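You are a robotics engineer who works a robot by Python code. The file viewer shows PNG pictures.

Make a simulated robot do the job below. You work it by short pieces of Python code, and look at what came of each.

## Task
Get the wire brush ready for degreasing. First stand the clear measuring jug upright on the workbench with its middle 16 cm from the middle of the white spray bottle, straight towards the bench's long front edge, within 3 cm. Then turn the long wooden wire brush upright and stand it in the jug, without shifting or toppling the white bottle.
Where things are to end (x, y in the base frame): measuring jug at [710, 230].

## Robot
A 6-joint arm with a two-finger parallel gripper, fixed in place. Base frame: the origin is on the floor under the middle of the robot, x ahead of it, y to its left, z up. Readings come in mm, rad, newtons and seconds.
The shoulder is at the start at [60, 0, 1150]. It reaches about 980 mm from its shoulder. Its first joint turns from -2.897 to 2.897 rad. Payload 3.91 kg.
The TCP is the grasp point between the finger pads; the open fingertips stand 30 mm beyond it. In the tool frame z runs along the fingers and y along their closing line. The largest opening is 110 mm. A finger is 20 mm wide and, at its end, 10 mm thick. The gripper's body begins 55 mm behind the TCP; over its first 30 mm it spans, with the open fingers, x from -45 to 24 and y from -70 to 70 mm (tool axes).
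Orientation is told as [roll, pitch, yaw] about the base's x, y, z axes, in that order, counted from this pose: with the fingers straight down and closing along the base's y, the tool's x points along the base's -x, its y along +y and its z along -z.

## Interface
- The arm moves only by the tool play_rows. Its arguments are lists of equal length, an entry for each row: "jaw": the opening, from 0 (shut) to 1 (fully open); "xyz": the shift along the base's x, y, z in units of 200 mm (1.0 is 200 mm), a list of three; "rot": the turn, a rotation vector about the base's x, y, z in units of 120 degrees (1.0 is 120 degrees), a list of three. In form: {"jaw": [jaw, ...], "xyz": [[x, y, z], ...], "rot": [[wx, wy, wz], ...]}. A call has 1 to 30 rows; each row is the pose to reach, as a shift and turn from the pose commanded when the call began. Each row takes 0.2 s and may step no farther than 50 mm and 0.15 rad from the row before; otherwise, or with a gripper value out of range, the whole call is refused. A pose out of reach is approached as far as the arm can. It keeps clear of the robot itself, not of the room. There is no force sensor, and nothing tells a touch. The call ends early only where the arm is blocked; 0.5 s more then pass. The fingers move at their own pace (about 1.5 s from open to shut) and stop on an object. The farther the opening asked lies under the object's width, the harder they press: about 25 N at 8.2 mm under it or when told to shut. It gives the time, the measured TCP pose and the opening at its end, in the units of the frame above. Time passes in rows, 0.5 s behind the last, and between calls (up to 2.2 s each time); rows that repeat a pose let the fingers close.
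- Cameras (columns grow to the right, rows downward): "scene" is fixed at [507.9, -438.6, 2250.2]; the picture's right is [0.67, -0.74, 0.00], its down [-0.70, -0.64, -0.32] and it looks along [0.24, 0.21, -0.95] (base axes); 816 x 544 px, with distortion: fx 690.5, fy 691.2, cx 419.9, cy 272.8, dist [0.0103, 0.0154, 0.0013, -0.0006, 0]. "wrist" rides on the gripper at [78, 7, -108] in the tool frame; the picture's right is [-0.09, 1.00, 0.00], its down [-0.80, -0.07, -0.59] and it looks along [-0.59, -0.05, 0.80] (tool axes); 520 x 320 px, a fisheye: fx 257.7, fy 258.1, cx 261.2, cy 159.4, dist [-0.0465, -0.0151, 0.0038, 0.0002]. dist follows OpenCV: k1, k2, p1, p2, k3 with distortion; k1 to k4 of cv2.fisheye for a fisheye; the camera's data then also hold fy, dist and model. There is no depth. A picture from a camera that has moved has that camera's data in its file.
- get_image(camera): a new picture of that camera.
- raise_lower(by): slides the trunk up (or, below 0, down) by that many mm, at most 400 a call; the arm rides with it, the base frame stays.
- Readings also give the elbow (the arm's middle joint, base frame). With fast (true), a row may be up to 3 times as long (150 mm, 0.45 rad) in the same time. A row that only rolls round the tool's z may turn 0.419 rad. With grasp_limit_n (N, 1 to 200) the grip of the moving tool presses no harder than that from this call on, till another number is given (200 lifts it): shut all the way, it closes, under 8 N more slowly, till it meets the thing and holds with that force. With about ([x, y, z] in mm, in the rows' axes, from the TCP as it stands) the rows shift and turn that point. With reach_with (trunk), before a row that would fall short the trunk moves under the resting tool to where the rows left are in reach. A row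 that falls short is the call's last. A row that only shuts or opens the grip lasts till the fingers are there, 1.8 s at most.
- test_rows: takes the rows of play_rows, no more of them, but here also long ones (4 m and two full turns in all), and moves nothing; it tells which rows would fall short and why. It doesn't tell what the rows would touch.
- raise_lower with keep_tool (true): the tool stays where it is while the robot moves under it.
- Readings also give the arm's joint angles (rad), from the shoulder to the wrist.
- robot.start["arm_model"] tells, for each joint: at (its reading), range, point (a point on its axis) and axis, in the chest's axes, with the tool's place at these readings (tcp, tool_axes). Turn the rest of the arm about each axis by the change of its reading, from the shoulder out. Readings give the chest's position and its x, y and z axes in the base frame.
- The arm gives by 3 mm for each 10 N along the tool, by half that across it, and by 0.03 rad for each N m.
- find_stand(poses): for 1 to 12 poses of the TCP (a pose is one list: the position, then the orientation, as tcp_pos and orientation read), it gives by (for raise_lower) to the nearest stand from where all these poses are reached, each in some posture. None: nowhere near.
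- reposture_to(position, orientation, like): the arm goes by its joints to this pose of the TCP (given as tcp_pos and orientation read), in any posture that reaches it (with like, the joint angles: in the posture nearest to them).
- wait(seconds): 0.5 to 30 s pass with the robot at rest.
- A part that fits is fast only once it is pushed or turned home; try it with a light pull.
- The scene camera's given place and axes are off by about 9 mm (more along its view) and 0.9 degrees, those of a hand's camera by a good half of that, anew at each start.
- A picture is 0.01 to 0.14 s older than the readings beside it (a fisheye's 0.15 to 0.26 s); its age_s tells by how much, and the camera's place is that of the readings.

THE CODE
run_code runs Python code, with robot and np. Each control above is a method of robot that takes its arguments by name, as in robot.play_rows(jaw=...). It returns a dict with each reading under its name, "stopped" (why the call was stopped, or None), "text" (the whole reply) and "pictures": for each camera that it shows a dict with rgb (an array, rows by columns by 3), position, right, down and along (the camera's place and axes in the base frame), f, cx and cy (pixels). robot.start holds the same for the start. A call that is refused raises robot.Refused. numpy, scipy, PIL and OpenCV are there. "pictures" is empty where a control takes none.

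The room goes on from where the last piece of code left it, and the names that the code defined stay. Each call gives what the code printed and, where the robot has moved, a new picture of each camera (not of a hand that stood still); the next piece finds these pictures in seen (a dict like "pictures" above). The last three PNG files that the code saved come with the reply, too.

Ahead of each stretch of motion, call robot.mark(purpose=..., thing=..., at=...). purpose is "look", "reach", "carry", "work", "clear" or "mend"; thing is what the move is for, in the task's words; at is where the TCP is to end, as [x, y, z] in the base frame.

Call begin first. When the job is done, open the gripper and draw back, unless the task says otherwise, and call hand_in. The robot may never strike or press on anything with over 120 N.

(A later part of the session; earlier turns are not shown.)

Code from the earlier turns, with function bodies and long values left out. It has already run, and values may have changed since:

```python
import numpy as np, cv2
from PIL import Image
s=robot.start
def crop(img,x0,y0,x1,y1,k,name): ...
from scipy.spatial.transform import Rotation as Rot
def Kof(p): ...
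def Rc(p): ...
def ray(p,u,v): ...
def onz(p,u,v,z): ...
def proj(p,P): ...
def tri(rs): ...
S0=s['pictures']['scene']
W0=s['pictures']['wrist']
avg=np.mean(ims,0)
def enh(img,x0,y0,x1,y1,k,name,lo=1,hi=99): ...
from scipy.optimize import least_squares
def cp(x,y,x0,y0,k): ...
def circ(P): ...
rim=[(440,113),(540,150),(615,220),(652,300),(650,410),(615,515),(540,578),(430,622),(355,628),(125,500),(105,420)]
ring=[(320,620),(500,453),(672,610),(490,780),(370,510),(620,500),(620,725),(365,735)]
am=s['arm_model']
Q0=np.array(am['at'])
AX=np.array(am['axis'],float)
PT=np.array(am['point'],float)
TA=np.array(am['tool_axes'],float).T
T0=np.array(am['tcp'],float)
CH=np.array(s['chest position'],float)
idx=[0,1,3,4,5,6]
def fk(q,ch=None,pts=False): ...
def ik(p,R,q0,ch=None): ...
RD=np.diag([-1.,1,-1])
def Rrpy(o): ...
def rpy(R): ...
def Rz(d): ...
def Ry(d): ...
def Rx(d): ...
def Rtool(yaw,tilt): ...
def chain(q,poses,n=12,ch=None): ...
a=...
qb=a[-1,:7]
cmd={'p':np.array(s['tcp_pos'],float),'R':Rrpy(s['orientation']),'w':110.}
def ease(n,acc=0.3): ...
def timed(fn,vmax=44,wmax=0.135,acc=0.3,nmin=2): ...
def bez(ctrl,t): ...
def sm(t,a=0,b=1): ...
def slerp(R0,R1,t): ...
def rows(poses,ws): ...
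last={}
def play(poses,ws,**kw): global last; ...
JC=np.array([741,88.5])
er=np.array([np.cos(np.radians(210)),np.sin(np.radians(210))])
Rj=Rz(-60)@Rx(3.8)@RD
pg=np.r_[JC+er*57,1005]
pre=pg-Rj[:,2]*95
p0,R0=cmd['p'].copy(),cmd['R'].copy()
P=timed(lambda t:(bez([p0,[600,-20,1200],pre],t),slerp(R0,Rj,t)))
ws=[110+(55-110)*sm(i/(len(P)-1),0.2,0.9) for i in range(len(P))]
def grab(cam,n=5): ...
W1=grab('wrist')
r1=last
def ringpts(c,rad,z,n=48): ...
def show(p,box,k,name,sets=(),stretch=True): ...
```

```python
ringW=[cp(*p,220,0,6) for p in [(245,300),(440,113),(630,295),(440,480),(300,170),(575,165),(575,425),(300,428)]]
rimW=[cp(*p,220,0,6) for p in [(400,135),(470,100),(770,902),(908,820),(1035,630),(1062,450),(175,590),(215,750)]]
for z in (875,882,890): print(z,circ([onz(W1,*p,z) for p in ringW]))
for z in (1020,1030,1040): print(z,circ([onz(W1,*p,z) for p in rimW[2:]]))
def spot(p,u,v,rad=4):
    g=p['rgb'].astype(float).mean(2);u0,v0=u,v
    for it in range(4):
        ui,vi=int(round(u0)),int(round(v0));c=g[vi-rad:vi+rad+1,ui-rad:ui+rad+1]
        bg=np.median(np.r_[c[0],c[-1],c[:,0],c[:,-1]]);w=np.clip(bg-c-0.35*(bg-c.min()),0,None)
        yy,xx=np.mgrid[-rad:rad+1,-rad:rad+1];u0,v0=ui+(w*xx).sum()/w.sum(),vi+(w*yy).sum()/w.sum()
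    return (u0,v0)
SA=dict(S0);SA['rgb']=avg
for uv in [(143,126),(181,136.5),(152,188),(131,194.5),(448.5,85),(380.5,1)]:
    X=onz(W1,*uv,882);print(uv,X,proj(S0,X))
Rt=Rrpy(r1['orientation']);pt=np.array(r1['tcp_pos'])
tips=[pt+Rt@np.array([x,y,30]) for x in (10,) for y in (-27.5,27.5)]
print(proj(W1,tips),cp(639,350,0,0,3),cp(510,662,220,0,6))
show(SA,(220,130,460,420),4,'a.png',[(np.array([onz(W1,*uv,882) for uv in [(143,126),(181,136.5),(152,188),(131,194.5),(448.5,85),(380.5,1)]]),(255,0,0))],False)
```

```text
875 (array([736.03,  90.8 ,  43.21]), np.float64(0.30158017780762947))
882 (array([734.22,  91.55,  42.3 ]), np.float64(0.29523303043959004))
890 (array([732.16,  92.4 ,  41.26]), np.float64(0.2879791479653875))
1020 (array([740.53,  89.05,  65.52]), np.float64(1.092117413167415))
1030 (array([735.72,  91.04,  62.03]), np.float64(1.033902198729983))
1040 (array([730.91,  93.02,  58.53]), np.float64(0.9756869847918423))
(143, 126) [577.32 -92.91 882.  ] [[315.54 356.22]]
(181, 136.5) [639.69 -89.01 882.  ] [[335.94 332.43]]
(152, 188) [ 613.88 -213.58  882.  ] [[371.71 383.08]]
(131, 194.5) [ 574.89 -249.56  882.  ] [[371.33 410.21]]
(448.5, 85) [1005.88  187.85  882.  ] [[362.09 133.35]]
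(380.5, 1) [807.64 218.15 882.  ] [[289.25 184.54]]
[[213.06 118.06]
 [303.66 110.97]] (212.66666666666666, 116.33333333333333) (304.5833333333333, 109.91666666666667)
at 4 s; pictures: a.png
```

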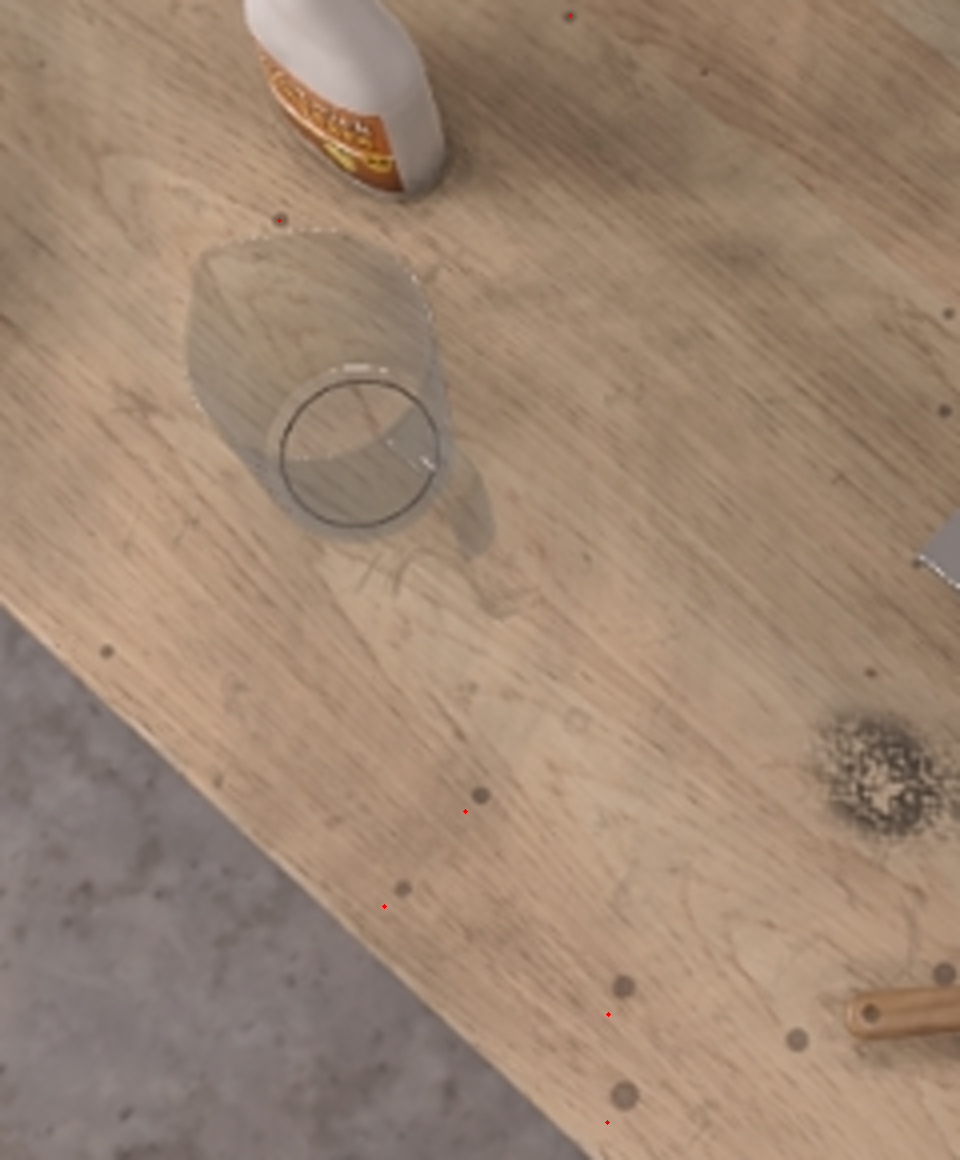

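```python
W0['tcp']=(np.array(s['tcp_pos']),Rrpy(s['orientation'])); W1['tcp']=(pt,Rt)
views={'S':SA,'W0':W0,'W1':W1}
marks={ # name: {view: uv}
 'a':{'S':spot(SA,450,472,5),'W0':spot(W0,216,169.5)},
 'b':{'S':spot(SA,376,404,5),'W0':spot(W0,297,164.5),'W1':spot(W1,131,194.5,4)},
 'c':{'S':spot(SA,376,376.6,5),'W0':spot(W0,311.5,176),'W1':spot(W1,152,188,4)},
 'd':{'S':spot(SA,419,390,5),'W0':spot(W0,279,189.7,3)},
 'e':{'S':spot(SA,340,328.5),'W0':spot(W0,356.5,179.5,3),'W1':spot(W1,181,136.5)},
 'f':{'S':spot(SA,320.5,352),'W1':spot(W1,143,126)},
 'g':{'S':spot(SA,362,133.5),'W1':spot(W1,448.5,85,3)},
 'h':{'S':spot(SA,289.5,184.5,3),'W1':(380.5,0.0)},
}
print(marks)
def corr(p,x):
    q=dict(p)
    if p['model']=='fisheye':
        dp,dr=x[6:9],x[9:12]; Rm=Rc(p); q['position']=p['position']+Rm@dp
    else:
        dp,dr=x[0:3],x[3:6]; Rm=Rc(p); q['position']=p['position']+Rm@dp
    Rn=Rm@Rot.from_rotvec(np.radians(dr)).as_matrix()
    q['right'],q['down'],q['along']=Rn.T;return q
ringS=[cp(*p,255,175,9) for p in ring]; rimS=[cp(*p,255,175,9) for p in rim]
def BA(extra=None,nx=0,x0e=()):
    names=list(marks)
    def f(x):
        V={k:corr(v,x) for k,v in views.items()}; Z=x[12]; res=[x[0:2]/6,x[2:3]/9,x[3:6]/0.55,x[6:9]/3,x[9:12]/0.35]
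        for i,n in enumerate(names):
            X=np.r_[x[18+2*i:20+2*i],Z]
            for k,uv in marks[n].items(): res.append((proj(V[k],X)[0]-uv)/(0.3 if k=='S' else 0.6))
        c=x[13:15]
        for k,L in (('S',ringS),('W1',ringW)): res.append(np.array([np.linalg.norm(onz(V[k],*p,Z+2)[:2]-c)-x[15] for p in L])/1.0)
        for k,L in (('S',rimS),('W1',rimW[2:])): res.append(np.array([np.linalg.norm(onz(V[k],*p,x[16])[:2]-c)-x[17] for p in L])/1.8)
        res.append((proj(V['W1'],tips)-np.array([cp(639,350,0,0,3),cp(510,662,220,0,6)])).ravel()/2.0)
        return np.concatenate(res)
    x0=np.r_[np.zeros(12),882,738,90,42,1032,60,np.concatenate([onz(SA,*marks[n]['S'],882)[:2] if 'S' in marks[n] else onz(views[list(marks[n])[0]],*list(marks[n].values())[0],882)[:2] for n in names])]
    r=least_squares(f,x0);sd=np.sqrt(np.diag(np.linalg.inv(r.jac.T@r.jac)))
    print('x',r.x[:18],'\nsd',sd[:18],'\nrms',np.sqrt(np.mean(r.fun**2)),'max',np.abs(r.fun).max());return r.x
X=BA()
```

```text
{'a': {'S': (np.float64(449.6542019841523), np.float64(472.24826864657024)), 'W0': (np.float64(215.75151975683892), np.float64(169.15096251266465))}, 'b': {'S': (np.float64(375.8061579719567), np.float64(403.347851727228)), 'W0': (np.float64(296.69393453879604), np.float64(164.42046234836346)), 'W1': (np.float64(131.0653944977126), np.float64(201.49398383154727))}, 'c': {'S': (np.float64(375.3298642378308), np.float64(376.33788896393014)), 'W0': (np.float64(311.17091295116774), np.float64(175.63588110403396)), 'W1': (np.float64(152.29289599008086), np.float64(187.71488150590358))}, 'd': {'S': (np.float64(418.841411281368), np.float64(389.63157894736844)), 'W0': (np.float64(279.0703663402249), np.float64(190.33490509007376))}, 'e': {'S': (np.float64(339.60498739376), np.float64(328.44888145649327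)), 'W0': (np.float64(356.19576490924806), np.float64(178.82238547968885)), 'W1': (np.float64(180.5210133344125), np.float64(136.34502539406324))}, 'f': {'S': (np.float64(320.28527890970105), np.float64(351.7183508543643)), 'W1': (np.float64(142.77355656914006), np.float64(126.05309962175993))}, 'g': {'S': (np.float64(361.91115170638545), np.float64(133.6680229178776)), 'W1': (np.float64(448.21946196421675), np.float64(84.79512592783284))}, 'h': {'S': (np.float64(289.6396047514614), np.float64(184.4776898179476)), 'W1': (380.5, 0.0)}}
x [  -3.18    0.59    1.53   -0.03   -0.32    0.72   -1.63    1.9     1.16
    0.48    0.53    0.16  892.41  732.57   93.34   40.78 1038.64   59.21] 
sd [4.61 4.67 5.15 0.19 0.19 0.18 0.97 1.06 2.35 0.21 0.15 0.16 2.59 1.09
 1.17 0.31 2.42 0.58] 
rms 1.0838676496428996 max 7.108039742521489
at 4 s; pictures: none, as the robot has not moved
```

```python
marks['b']['W1']=(130.8,194.3)
X=BA()
Wc=corr(W1,X);Sc=corr(SA,X)
print([onz(Sc,u,v,X[12]) for u,v in [(311,163),(321,179),(431.5,384)]])
show(Wc,(200,0,520,190),4,'a.png',[(ringpts(X[13:15],X[15],X[12]+2),(255,0,0)),(ringpts(X[13:15],X[17],X[16]),(0,255,0)),(ringpts((870,230),25,X[12]),(0,0,255))],False)
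show(Sc,(250,60,360,280),5,'b.png',[(ringpts(X[13:15],X[17],X[16]),(0,255,0)),(np.array([[870,230,z] for z in np.arange(X[12],1160,20)]),(0,0,255))],False)
```

```text
x [  -3.41   -0.45    6.4    -0.05   -0.36    0.49   -0.95    1.37    0.27
    0.27    0.51   -0.41  892.67  731.69   93.17   40.71 1039.39   58.97] 
sd [4.6  4.66 5.15 0.19 0.19 0.18 0.98 1.06 2.36 0.21 0.15 0.16 2.59 1.09
 1.18 0.31 2.42 0.58] 
rms 0.5389728079624465 max 2.086629564566162
[array([867.31, 222.7 , 892.67]), array([854.25, 179.33, 892.67]), array([ 681.51, -293.37,  892.67])]
at 4 s; pictures: a.png, b.png
```

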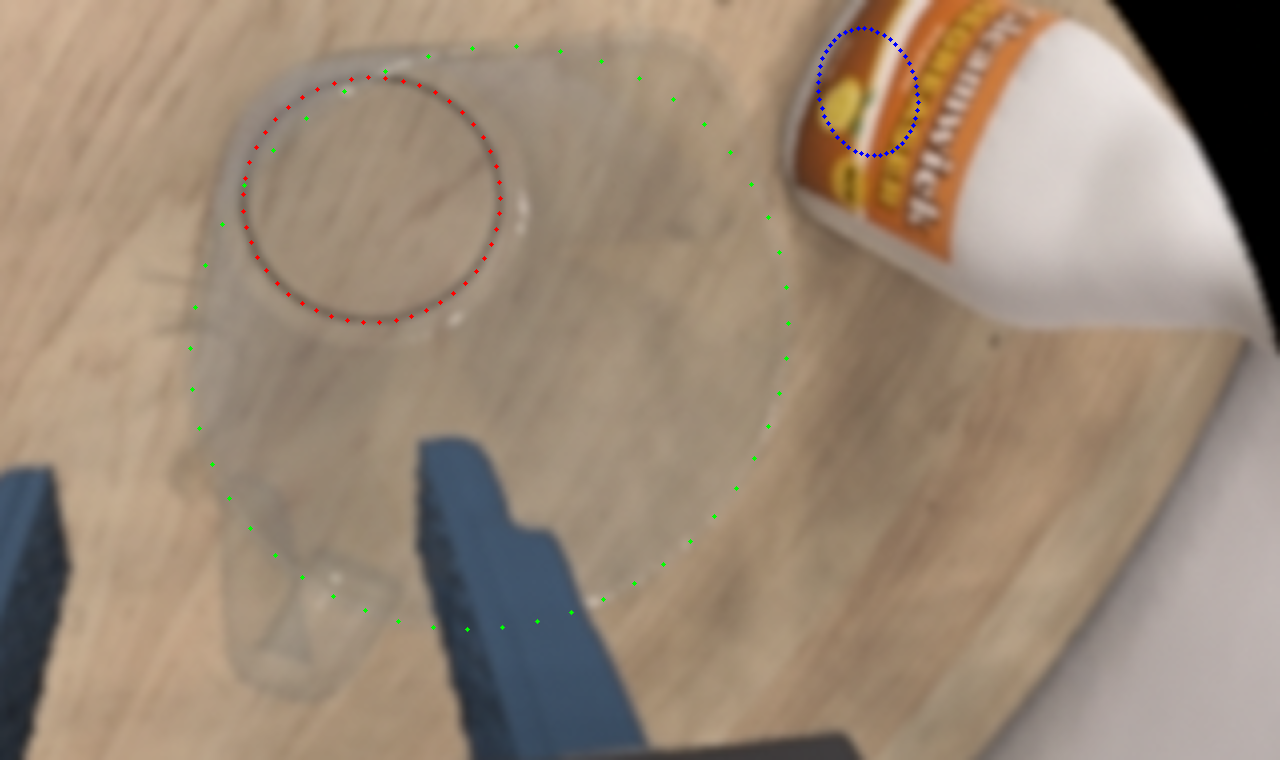

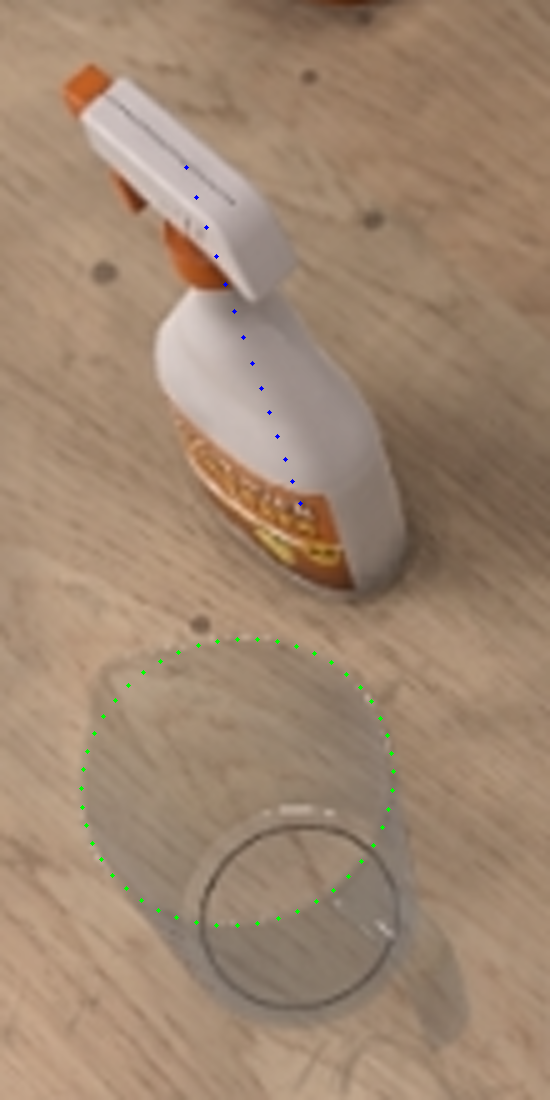

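```python
ZB=X[12];JC=X[13:15].copy();ZR=X[16]
off=np.array([1.5,0.7,-0.6]) # standing offset measured - commanded
pg=np.r_[JC+er*56.3,ZR-24]
p0=cmd['p'].copy();tgt=pg-off
P=timed(lambda t:(bez([p0,tgt-Rj[:,2]*45,tgt],t),Rj),vmax=22)
ws=[55-22*sm(i/(len(P)-1),0.2,1) for i in range(len(P))]
robot.mark(purpose='reach',thing='clear measuring jug',at=pg.tolist())
r=play(P+[P[-1]],ws+[0])
```

```text
clock: 6.7
tcp_pos: [681.7, 65.4, 1016.8]
orientation: [0.067, -0.002, -1.048]
grip_width: 3.5
joint angles: [-0.096, 0.742, 0.0, 1.492, 0.035, 0.846, 1.122]
elbow: [356.1, 30.1, 1418.1]
joints allow a turn about the tool's z of: [1.745, -4.014]
trunk travel left (down, up): [-575.0, 35.0]
chest position: [-0.2, -1.0, 1148.8]
chest axes: [[1.0, 0.0, -0.0002], [0.0, 1.0, -0.0001], [0.0002, 0.0001, 1.0]] | stopped None
err [0.27 1.08 0.81] [-0.08 -0.09 -0.05]
at 7 s; pictures: scene, wrist
```

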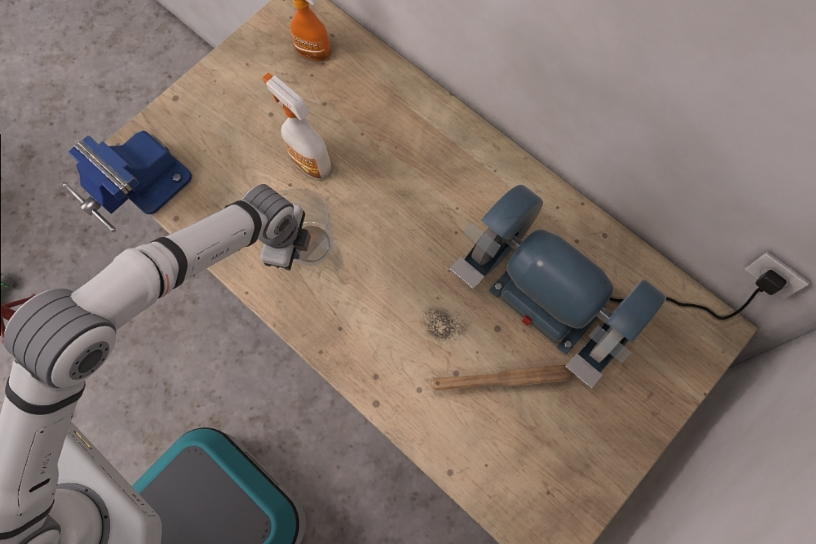

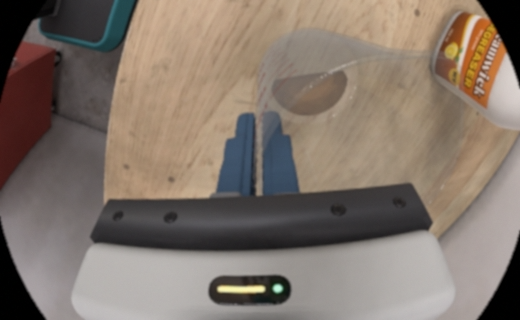

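```python
W2=grab('wrist');S2=grab('scene',3);r2=last
W2['tcp']=(np.array(r2['tcp_pos']),Rrpy(r2['orientation']))
show(corr(W2,X),(200,0,520,200),4,'a.png',[(ringpts(JC,X[15],ZB+2),(255,0,0)),(ringpts(JC,X[17],ZR),(0,255,0))],False)
show(corr(S2,X),(255,175,365,295),8,'b.png',[(ringpts(JC,X[15],ZB+2),(255,0,0)),(ringpts(JC,X[17],ZR),(0,255,0))],False)
```

```text
at 7 s; pictures: a.png, b.png
```

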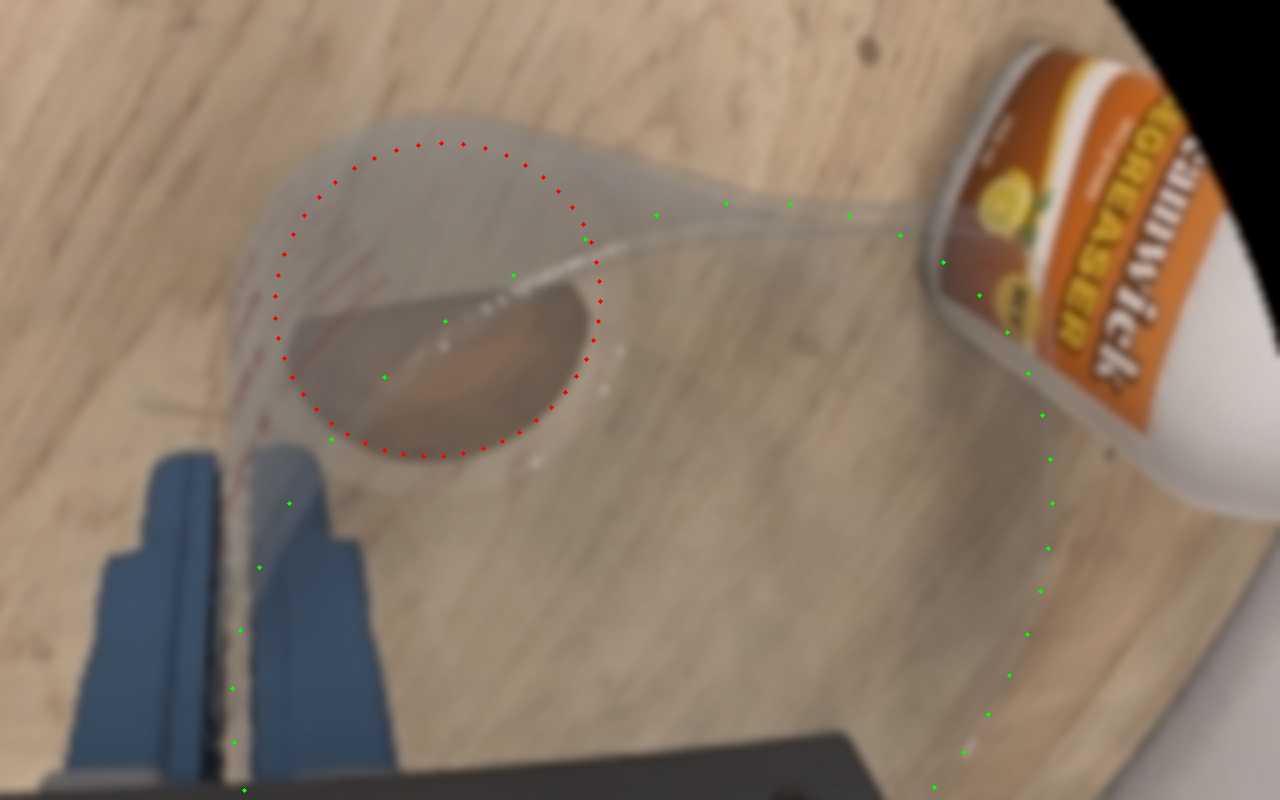

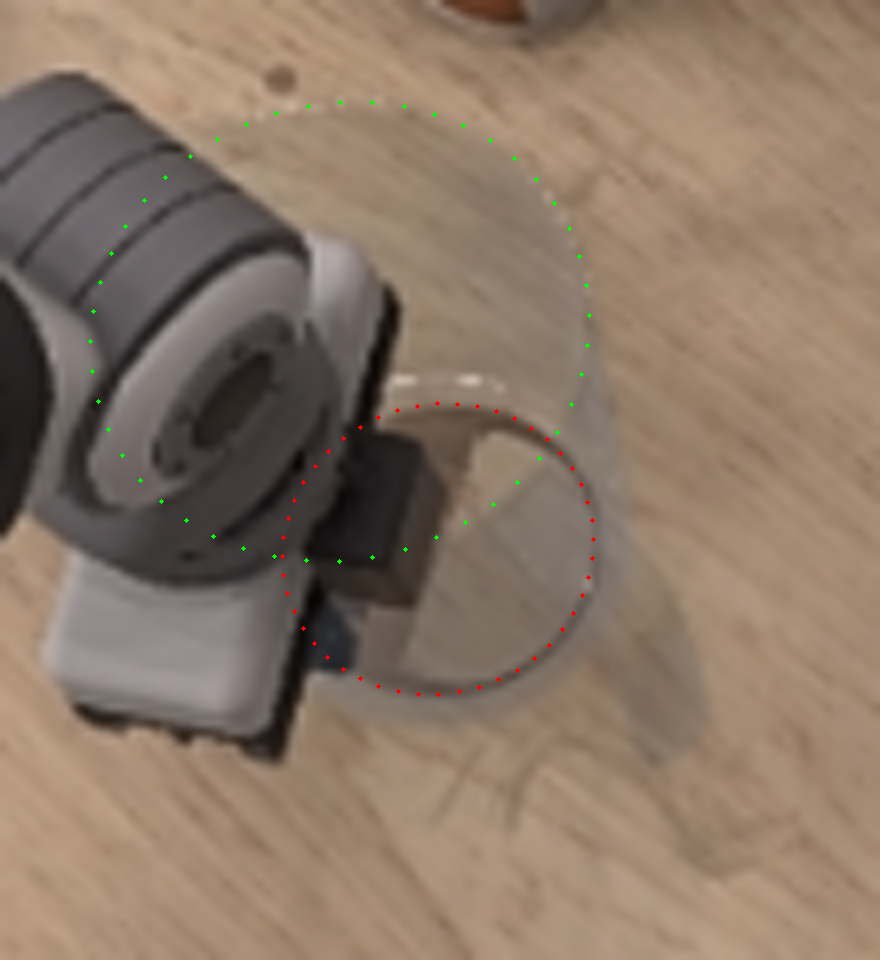

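```python
p0=cmd['p'].copy(); d=np.array([710-730.7,230-92.3,0]); p1=p0+d+[0,0,-0.5]
up=np.array([0,0,45.])
P=timed(lambda t:(bez([p0,p0+up,p1+up,p1],t),Rj),vmax=22,acc=0.4)
print(len(P),np.array([p for p,R in P]))
robot.mark(purpose='carry',thing='clear measuring jug',at=p1.tolist())
r=play(P,0)
```

```text
12 [[ 681.4    64.57 1019.24]
 [ 681.07   66.76 1025.79]
 [ 679.81   75.15 1035.18]
 [ 677.38   91.31 1043.33]
 [ 674.29  111.86 1048.08]
 [ 671.07  133.25 1049.49]
 [ 667.86  154.63 1047.91]
 [ 664.77  175.14 1042.99]
 [ 662.35  191.24 1034.72]
 [ 661.1   199.59 1025.29]
 [ 660.77  201.77 1018.74]
 [ 660.73  202.02 1015.49]]
clock: 9.5
tcp_pos: [660.8, 202.6, 1014.0]
orientation: [0.067, 0.0, -1.05]
grip_width: 2.9
joint angles: [-0.321, 0.761, 0.0, 1.463, 0.019, 0.85, 1.36]
elbow: [345.8, 98.3, 1411.7]
joints allow a turn about the tool's z of: [1.571, -4.363]
trunk travel left (down, up): [-575.0, 35.0]
chest position: [-0.1, -1.1, 1148.9]
chest axes: [[1.0, 0.0, -0.0003], [0.0, 1.0, 0.0], [0.0003, 0.0, 1.0]] | stopped None
err [ 0.07  0.58 -1.49] [ 0.02 -0.03 -0.16]
at 9 s; pictures: scene, wrist
```

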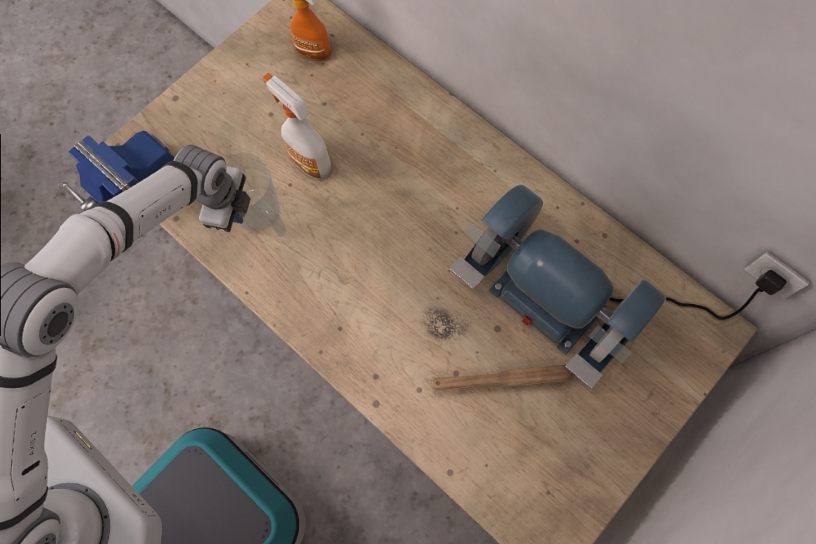

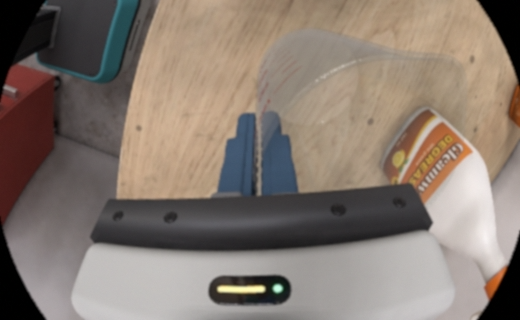

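```python
W3=grab('wrist');S3=grab('scene',3);r3=last
W3['tcp']=(np.array(r3['tcp_pos']),Rrpy(r3['orientation']))
JT=np.array([710,230.])
show(corr(W3,X),(200,0,520,200),4,'a.png',[(ringpts(JT,49,ZB+2),(255,0,0)),(ringpts(JT,X[17],ZR),(0,255,0))],False)
show(corr(W2,X),(200,0,520,200),4,'c.png',[(ringpts([730.7,92.3],49,ZB+2),(255,0,0)),(ringpts([730.7,92.3],X[17],ZR),(0,255,0))],False)
show(corr(S3,X),(195,135,305,255),8,'b.png',[(ringpts(JT,49,ZB+2),(255,0,0)),(ringpts(JT,X[17],ZR),(0,255,0))],False)
```

```text
at 9 s; pictures: a.png, c.png, b.png
```

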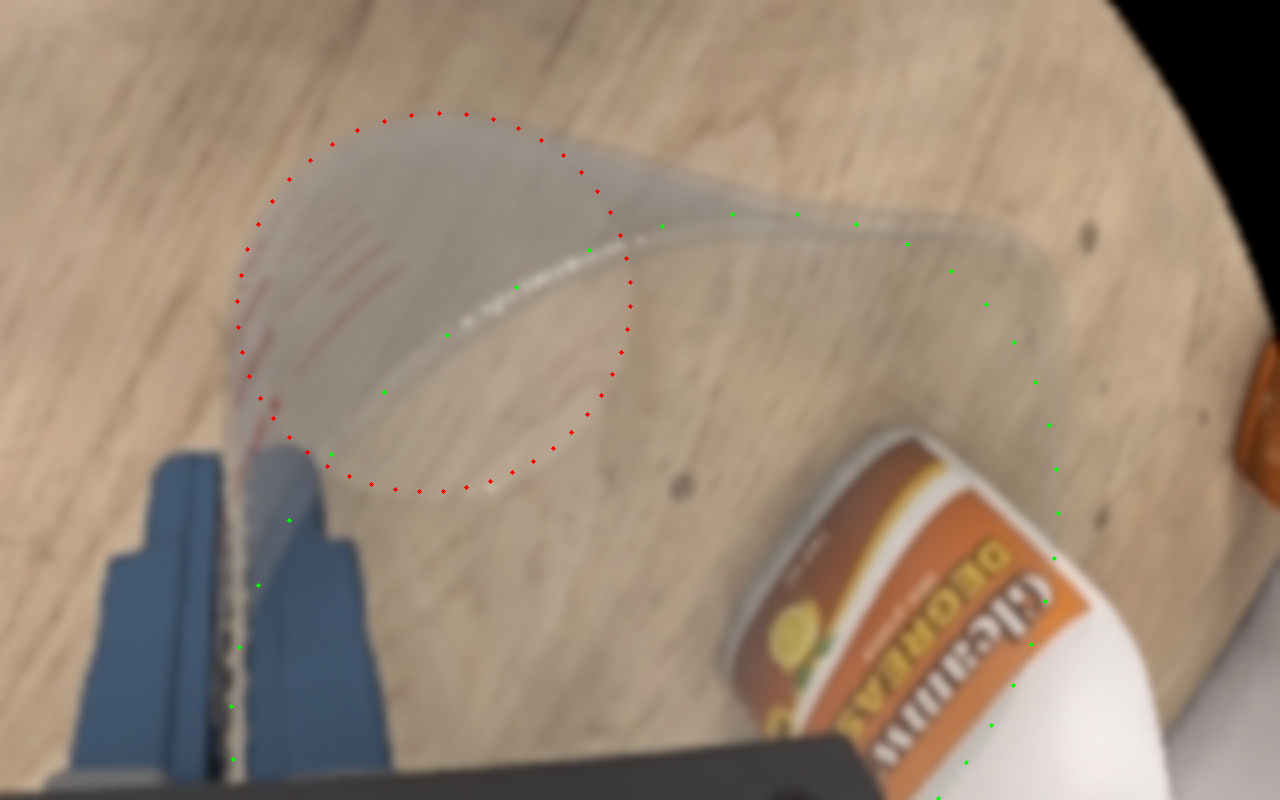

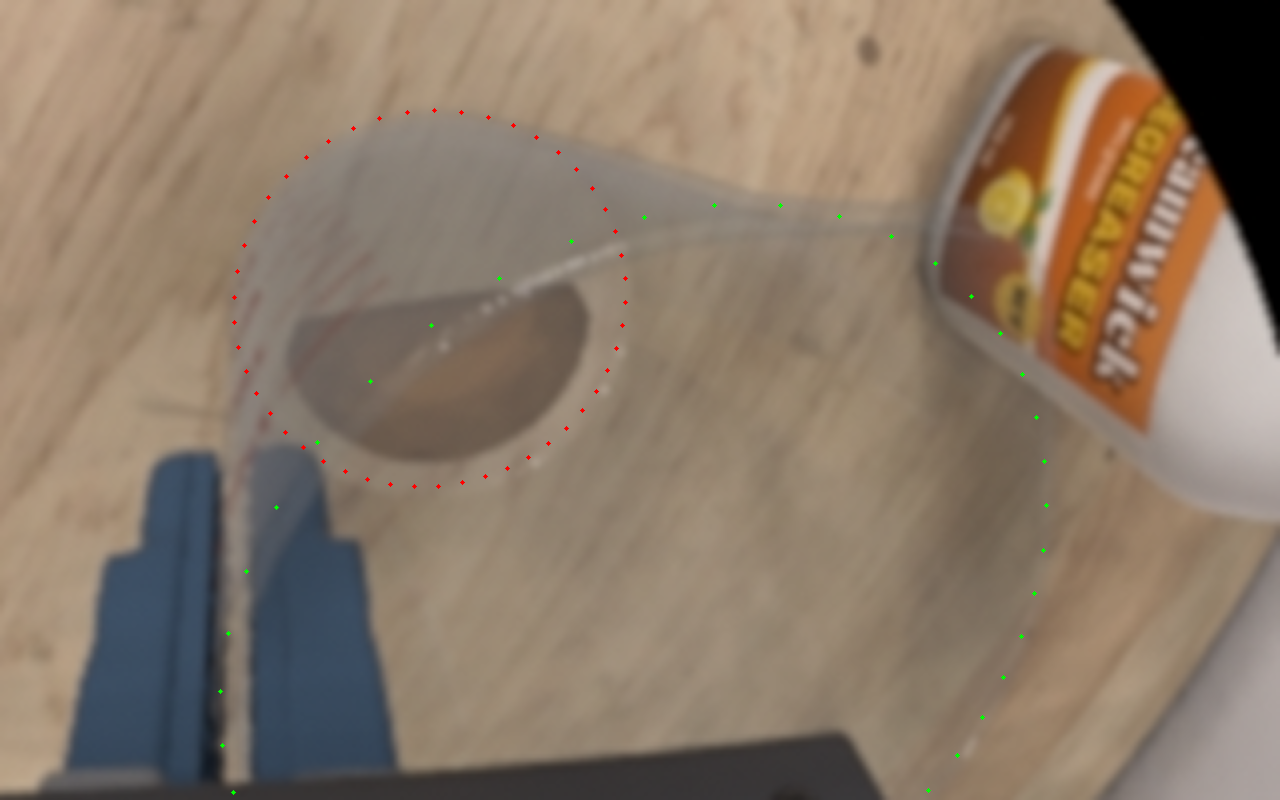

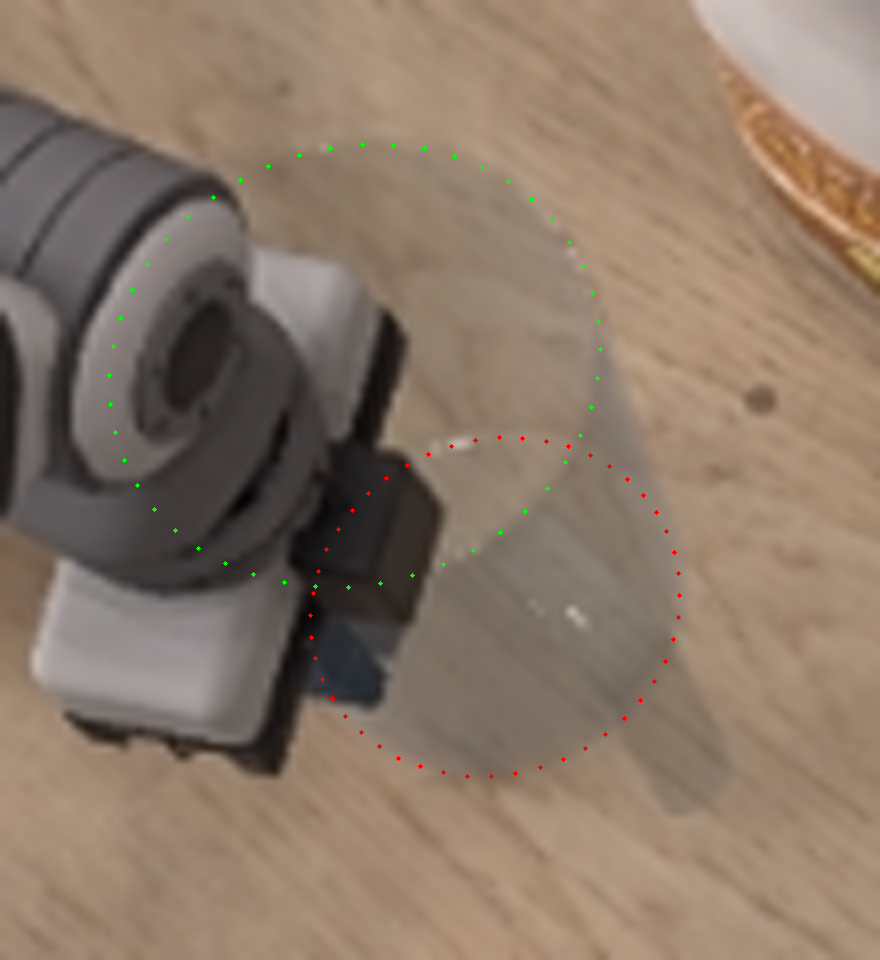

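```python
bpx=dict(end=(95,312),hole=(140,307),h1a=(130,265),h1b=(135,358),h2a=(400,247),h2b=(402,333),na=(600,232),nb=(603,318),sa=(720,198),sb=(725,322),ta=(1100,162),tb=(1105,287),tip=(1215,220))
for z in (910,930):
    print(z,{k:onz(Sc,*cp(*p,420,345,8),z)[:2] for k,p in bpx.items()})
for z in (950,980,1010): print('rest',z,[onz(Sc,u,v,z)[:2] for u,v in [(566,366.5),(592,388),(602,375),(577,354)]])
print('red',onz(Sc,527,320,925),'left rest',[onz(Sc,u,v,980)[:2] for u,v in [(449,269),(474,288)]])
```

```text
910 {'end': array([ 679.82, -294.53]), 'hole': array([ 687.97, -301.84]), 'h1a': array([ 693.98, -293.32]), 'h1b': array([ 677.96, -309.06]), 'h2a': array([ 740.85, -339.23]), 'h2b': array([ 725.36, -353.1 ]), 'na': array([ 775.92, -373.  ]), 'nb': array([ 760.41, -386.89]), 'sa': array([ 801.7 , -389.41]), 'sb': array([ 779.27, -409.43]), 'ta': array([ 870.05, -452.63]), 'tb': array([ 846.9 , -472.37]), 'tip': array([ 877.44, -482.13])}
930 {'end': array([ 677.24, -296.63]), 'hole': array([ 685.26, -303.83]), 'h1a': array([ 691.18, -295.43]), 'h1b': array([ 675.41, -310.94]), 'h2a': array([ 737.35, -340.65]), 'h2b': array([ 722.1 , -354.32]), 'na': array([ 771.9 , -373.92]), 'nb': array([ 756.62, -387.61]), 'sa': array([ 797.29, -390.08]), 'sb': array([ 775.19, -409.8 ]), 'ta': array([ 864.62, -452.36]), 'tb': array([ 841.82, -471.8 ]), 'tip': array([ 871.9 , -481.42])}
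rest 950 [array([ 867.87, -466.61]), array([ 868.23, -527.57]), array([ 900.14, -526.74]), array([ 900.62, -467.41])]
rest 980 [array([ 859.52, -465.86]), array([ 859.87, -525.41]), array([ 891.03, -524.6 ]), array([ 891.5 , -466.64])]
rest 1010 [array([ 851.16, -465.12]), array([ 851.5 , -523.25]), array([ 881.93, -522.46]), array([ 882.39, -465.88])]
red [ 896.58 -353.41  925.  ] left rest [array([ 859.08, -180.38]), array([ 861.96, -241.38])]
at 9 s; pictures: none, as the robot has not moved
```

```python
BE=np.array([677.5,-296.5]);baz=-43.5;ub=np.array([np.cos(np.radians(baz)),np.sin(np.radians(baz)),0])
TILT=35;Rb=Rtool(baz,TILT)
G=np.r_[BE,930]+ub*80; preb=G-Rb[:,2]*45+[0,0,30]
q=np.array(last['joint angles'])
c=chain(q,[((655,190,1100),Rj),(preb,Rb),(G,Rb)],8);print(c[7::8],c[:,5].min())
p0=cmd['p'].copy();p1=p0-Rj[:,2]*78
P=[(p0,Rj)]+timed(lambda t:(p0+(p1-p0)*t,Rj),vmax=32)
robot.mark(purpose='clear',thing='clear measuring jug',at=p1.tolist())
r=play(P,[34]*len(P))
W4=r['pictures'].get('wrist')
p0=cmd['p'].copy()
P=timed(lambda t:(bez([p0,p0+[0,-130,35],preb+[-20,90,90],preb],t),slerp(Rj,Rb,sm(t,0.1,1))))
ws=[34+(58-34)*sm(i/(len(P)-1),0.3,0.9) for i in range(len(P))]
print(len(P),robot.test_rows(**rows(P,ws))['text'])
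robot.mark(purpose='reach',thing='long wooden wire brush',at=G.tolist())
r=play(P,ws)
```

```text
[[-0.31  0.64  0.    1.43  0.02  1.01  1.34  0.  ]
 [ 0.41  0.85  0.    1.46 -0.67  0.32  0.93  0.  ]
 [ 0.43  1.01  0.    1.34 -0.74  0.28  0.99  0.  ]] 0.2808138129267194
clock: 11.4
tcp_pos: [656.6, 197.8, 1093.7]
orientation: [0.07, 0.0, -1.049]
grip_width: 33.6
joint angles: [-0.316, 0.651, 0.0, 1.424, 0.017, 0.998, 1.356]
elbow: [318.2, 84.7, 1444.0]
joints allow a turn about the tool's z of: [1.571, -4.363]
trunk travel left (down, up): [-575.0, 35.0]
chest position: [-0.2, -1.1, 1148.8]
chest axes: [[1.0, 0.0, -0.0001], [0.0, 1.0, 0.0], [0.0001, 0.0, 1.0]] | stopped None
err [ 0.34 -1.64  0.38] [ 0.11 -0.18 -0.1 ]
18 every row is in reach
clock: 15.5
tcp_pos: [717.1, -331.4, 995.7]
orientation: [0.001, -0.609, -0.764]
grip_width: 57.8
joint angles: [0.414, 0.852, 0.0, 1.456, -0.668, 0.318, 0.934]
elbow: [359.8, -131.2, 1384.8]
joints allow a turn about the tool's z of: [2.094, -3.84]
trunk travel left (down, up): [-575.0, 35.0]
chest position: [-0.2, -1.0, 1148.9]
chest axes: [[1.0, 0.0, -0.0001], [0.0, 1.0, -0.0001], [0.0001, 0.0001, 1.0]] | stopped None
err [ 0.29  2.4  -1.16] [ 0.11  0.04 -0.24]
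at 16 s; pictures: scene, wrist
```

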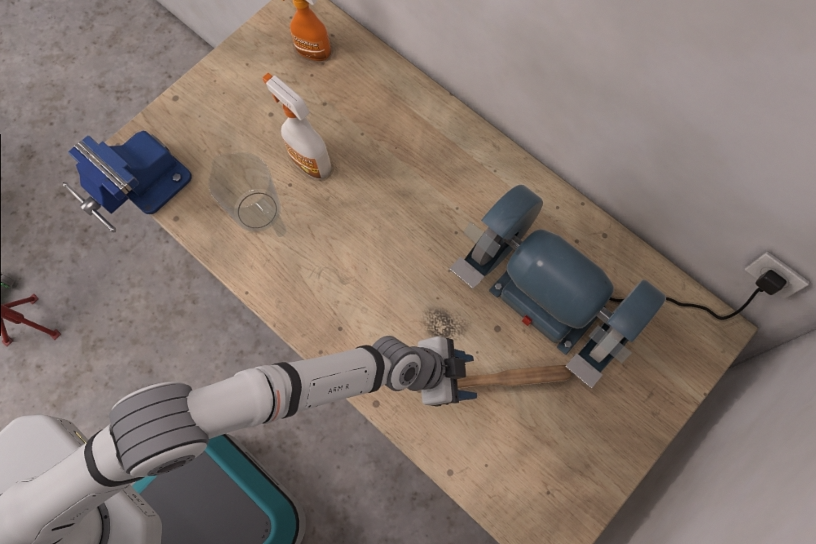

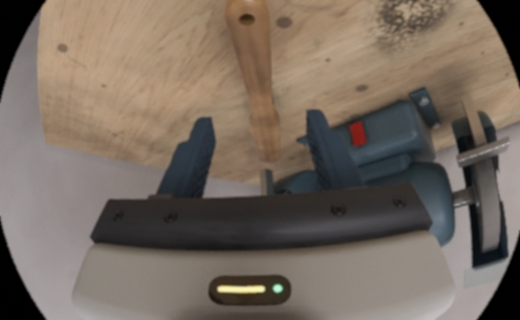

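```python
W5=grab('wrist');S5=grab('scene',6);r5=last
W5['tcp']=(np.array(r5['tcp_pos']),Rrpy(r5['orientation']))
Wc=corr(W5,X)
cands={'n1':(456,373),'n2':(497,328.5),'n3':(477,352.3),'a':(449.7,472.2),'n4':(486,465),'n5':(548,492.5),'d':(418.8,389.6)}
for k,uv in cands.items():
    p=spot(SA,*uv,3 if k in('n3','n4','n1','n5') else 4);Xw=onz(Sc,*p,ZB);print(k,np.array(p),Xw,proj(Wc,Xw))
bo=lambda z:np.array([onz(Sc,*cp(*p,420,345,8),z) for p in bpx.values()])
show(Wc,(190,0,370,200),6,'a.png',[(bo(932),(255,0,0)),(bo(910),(0,0,255))],False)
show(Wc,(0,0,520,220),3,'b.png',[(np.array([onz(Sc,*uv,ZB) for uv in cands.values()]),(255,0,0))],False)
show(corr(S5,X),(195,135,305,255),8,'c.png',[(ringpts(JT,X[15],ZB+2),(255,0,0)),(ringpts(JT,X[17],ZR),(0,255,0))],False)
```

```text
n1 [455.71 373.34] [ 728.88 -314.99  892.67] [[278.97  17.07]]
n2 [497.09 328.27] [ 852.88 -317.47  892.67] [[358.79  84.44]]
n3 [476.76 351.94] [ 788.96 -318.23  892.67] [[324.22  55.46]]
a [449.66 472.25] [ 580.4  -428.57  892.67] [[59.22 44.06]]
n4 [485.83 465.06] [ 635.63 -470.81  892.67] [[100.06  82.37]]
n5 [547.94 492.34] [ 675.39 -588.07  892.67] [[111.31 132.55]]
d [418.84 389.63] [ 656.83 -282.21  892.67] [[228.73 -67.84]]
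at 16 s; pictures: a.png, b.png, c.png
```

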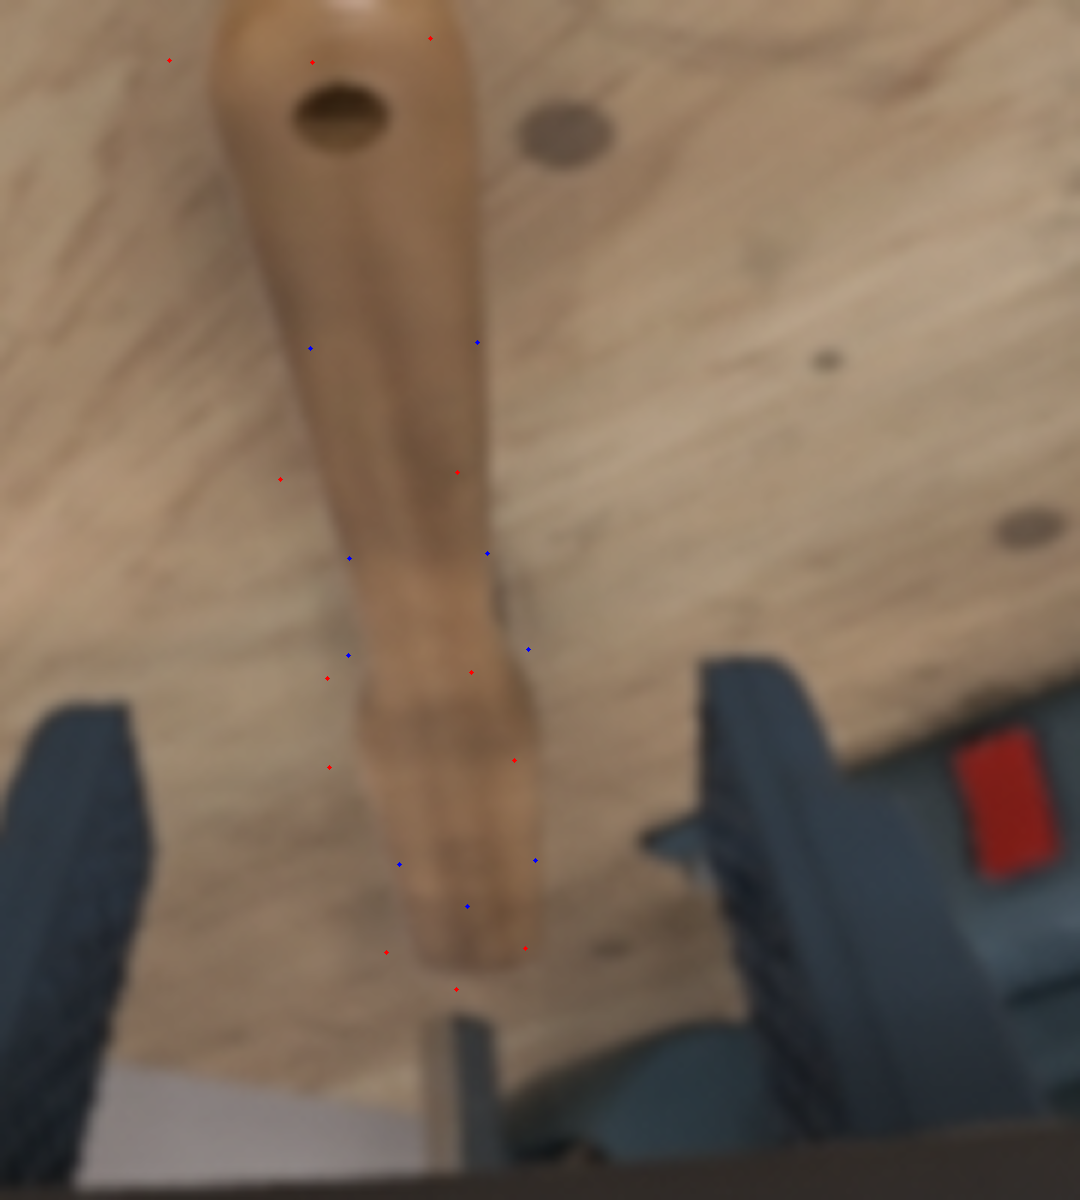

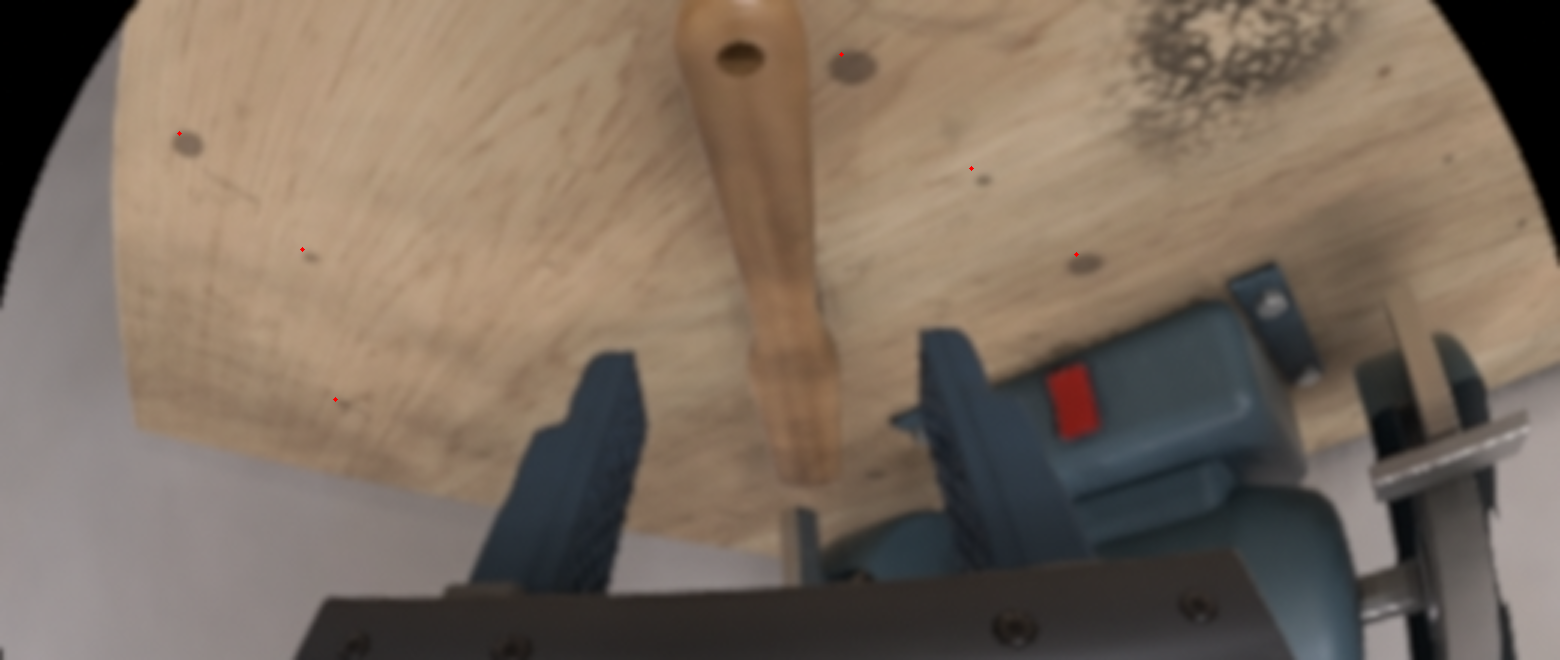

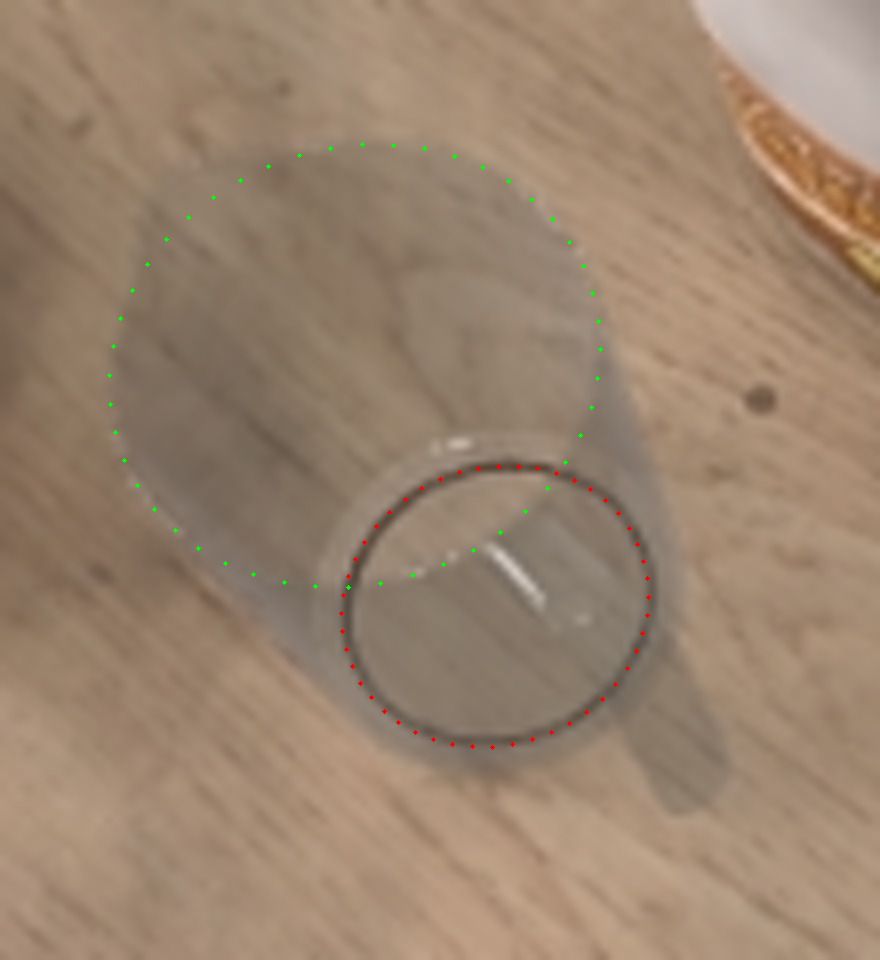

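```python
views.update(W5=W5,W2=W2,W3=W3)
marks['a']['W5']=spot(W5,62,47.5,8)
for k,uv,rad in [('n1',(283.7,22),10),('n2',(361,87.5),8),('n3',(327.5,59.5),5),('n4',(103,85),5),('n5',(114.5,134.5),4)]:
    marks[k]={'S':spot(SA,*cands[k],3 if k!='n2' else 5),'W5':spot(W5,*uv,rad)}
marks['n1']['S']=cp(290,227,420,345,8); marks['n1']['W5']=cp(565,135,190,0,6)
marks['h']['W2']=cp(868,50,200,0,4);marks['h']['W3']=cp(682,487,200,0,4)
marks['g']['W2']=cp(1110,454,200,0,4)
def pv(p,e):
    q=dict(p);q['position']=p['position']+e[:3];Rn=Rot.from_rotvec(np.radians(e[3:])).as_matrix()@Rc(p);q['right'],q['down'],q['along']=Rn.T;return q
def BA2():
    names=list(marks);wn=[k for k in views if k!='S'];n0=18+2*len(names)
    def mk(x): return {k:(corr(v,x) if k=='S' else pv(corr(v,x),x[n0+6*wn.index(k):n0+6*wn.index(k)+6])) for k,v in views.items()}
    def f(x):
        V=mk(x); Z=x[12]; res=[x[0:2]/6,x[2:3]/9,x[3:6]/0.55,x[6:9]/3,x[9:12]/0.35,(x[n0:].reshape(-1,6)/[.8,.8,.8,.12,.12,.12]).ravel()]
        for i,n in enumerate(names):
            Xp=np.r_[x[18+2*i:20+2*i],Z]
            for k,uv in marks[n].items(): res.append((proj(V[k],Xp)[0]-uv)/(0.25 if k=='S' else 0.5))
        c=x[13:15]
        for k,L in (('S',ringS),('W1',ringW)): res.append(np.array([np.linalg.norm(onz(V[k],*p,Z+1)[:2]-c)-x[15] for p in L])/1.0)
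        for k,L in (('S',rimS),('W1',rimW[2:])): res.append(np.array([np.linalg.norm(onz(V[k],*p,x[16])[:2]-c)-x[17] for p in L])/1.8)
        res.append((proj(corr(W1,x),tips)-np.array([cp(639,350,0,0,3),cp(510,662,220,0,6)])).ravel()/2.0)
        return np.concatenate(res)
    x0=np.r_[X[:18],np.concatenate([onz(Sc,*marks[n]['S'],ZB)[:2] for n in names]),np.zeros(6*len(wn))]
    r=least_squares(f,x0);sd=np.sqrt(np.diag(np.linalg.inv(r.jac.T@r.jac)))
    print('x',r.x[:18],'\nsd',sd[:18],'\nrms',np.sqrt(np.mean(r.fun**2)),'max',np.abs(r.fun).max(),r.x[n0:].reshape(-1,6));return r.x,mk(r.x)
X2,V=BA2()
sp=lambda k:ray(V['S'],*cp(*bpx[k],420,345,8)); wp=lambda x,y:ray(V['W5'],*cp(x,y,190,0,6))
print('hole',tri([sp('hole'),wp(341,118)]))
print('tip',tri([sp('tip'),wp(478,972)]))
print('neck',tri([ray(V['S'],*cp(610,275,420,345,8)),wp(425,565)]))
print('shoulder',tri([ray(V['S'],*cp(700,262,420,345,8)),wp(447,735)]))
for z in (905,915,925): print(z,[onz(V['W5'],*cp(x,y,190,0,6),z)[:2] for x,y in [(213,80),(472,80),(290,330),(487,330),(350,560),(492,560),(357,730),(538,730),(412,930),(542,930)]])
```

```text
x [  -3.41   -3.53    6.09   -0.12   -0.39    0.16   -1.32    1.33   -2.17
    0.05    0.52   -0.59  896.32  730.6    93.08   40.65 1042.05   58.77] 
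sd [4.49 4.45 3.27 0.18 0.19 0.13 0.9  1.   1.5  0.16 0.13 0.13 1.65 1.19
 1.15 0.27 1.88 0.53] 
rms 0.4906419920568666 max 2.6022183300989354 [[ 0.15 -0.02  0.1   0.01 -0.03 -0.03]
 [-0.12 -0.17  0.21 -0.03 -0.02  0.12]
 [-0.61 -0.11 -0.29  0.04  0.04 -0.06]
 [ 0.34  0.02 -0.12  0.    0.01  0.03]
 [ 0.23  0.19  0.14  0.01 -0.03  0.02]]
hole (array([ 685.97, -303.81,  937.54]), [0.22589897198825495, 0.22589897198826514])
tip (array([ 875.32, -479.79,  928.22]), [0.2497890870092744, 0.24978908700907526])
neck (array([ 770.61, -381.2 ,  909.84]), [1.1980184833894238, 1.1980184833892984])
shoulder (array([ 784.83, -394.95,  929.15]), [0.3090575722322549, 0.3090575722321172])
905 [array([ 689.12, -327.9 ]), array([ 710.86, -310.39]), array([ 722.7 , -356.19]), array([ 742.35, -340.19]), array([ 764.3, -393.2]), array([ 781.88, -379.13]), array([ 803.36, -437.3 ]), array([ 831.05, -415.84]), array([ 887.46, -514.27]), array([ 915.48, -494.32])]
915 [array([ 684.78, -321.39]), array([ 704.92, -305.18]), array([ 715.88, -347.61]), array([ 734.09, -332.78]), array([ 754.43, -381.9 ]), array([ 770.72, -368.87]), array([ 790.63, -422.76]), array([ 816.29, -402.89]), array([ 868.55, -494.08]), array([ 894.51, -475.59])]
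925 [array([ 680.43, -314.89]), array([ 698.98, -299.96]), array([ 709.07, -339.03]), array([ 725.84, -325.38]), array([ 744.56, -370.61]), array([ 759.57, -358.61]), array([ 777.89, -408.23]), array([ 801.52, -389.93]), array([ 849.64, -473.9 ]), array([ 873.55, -456.87])]
at 16 s; pictures: none, as the robot has not moved
```

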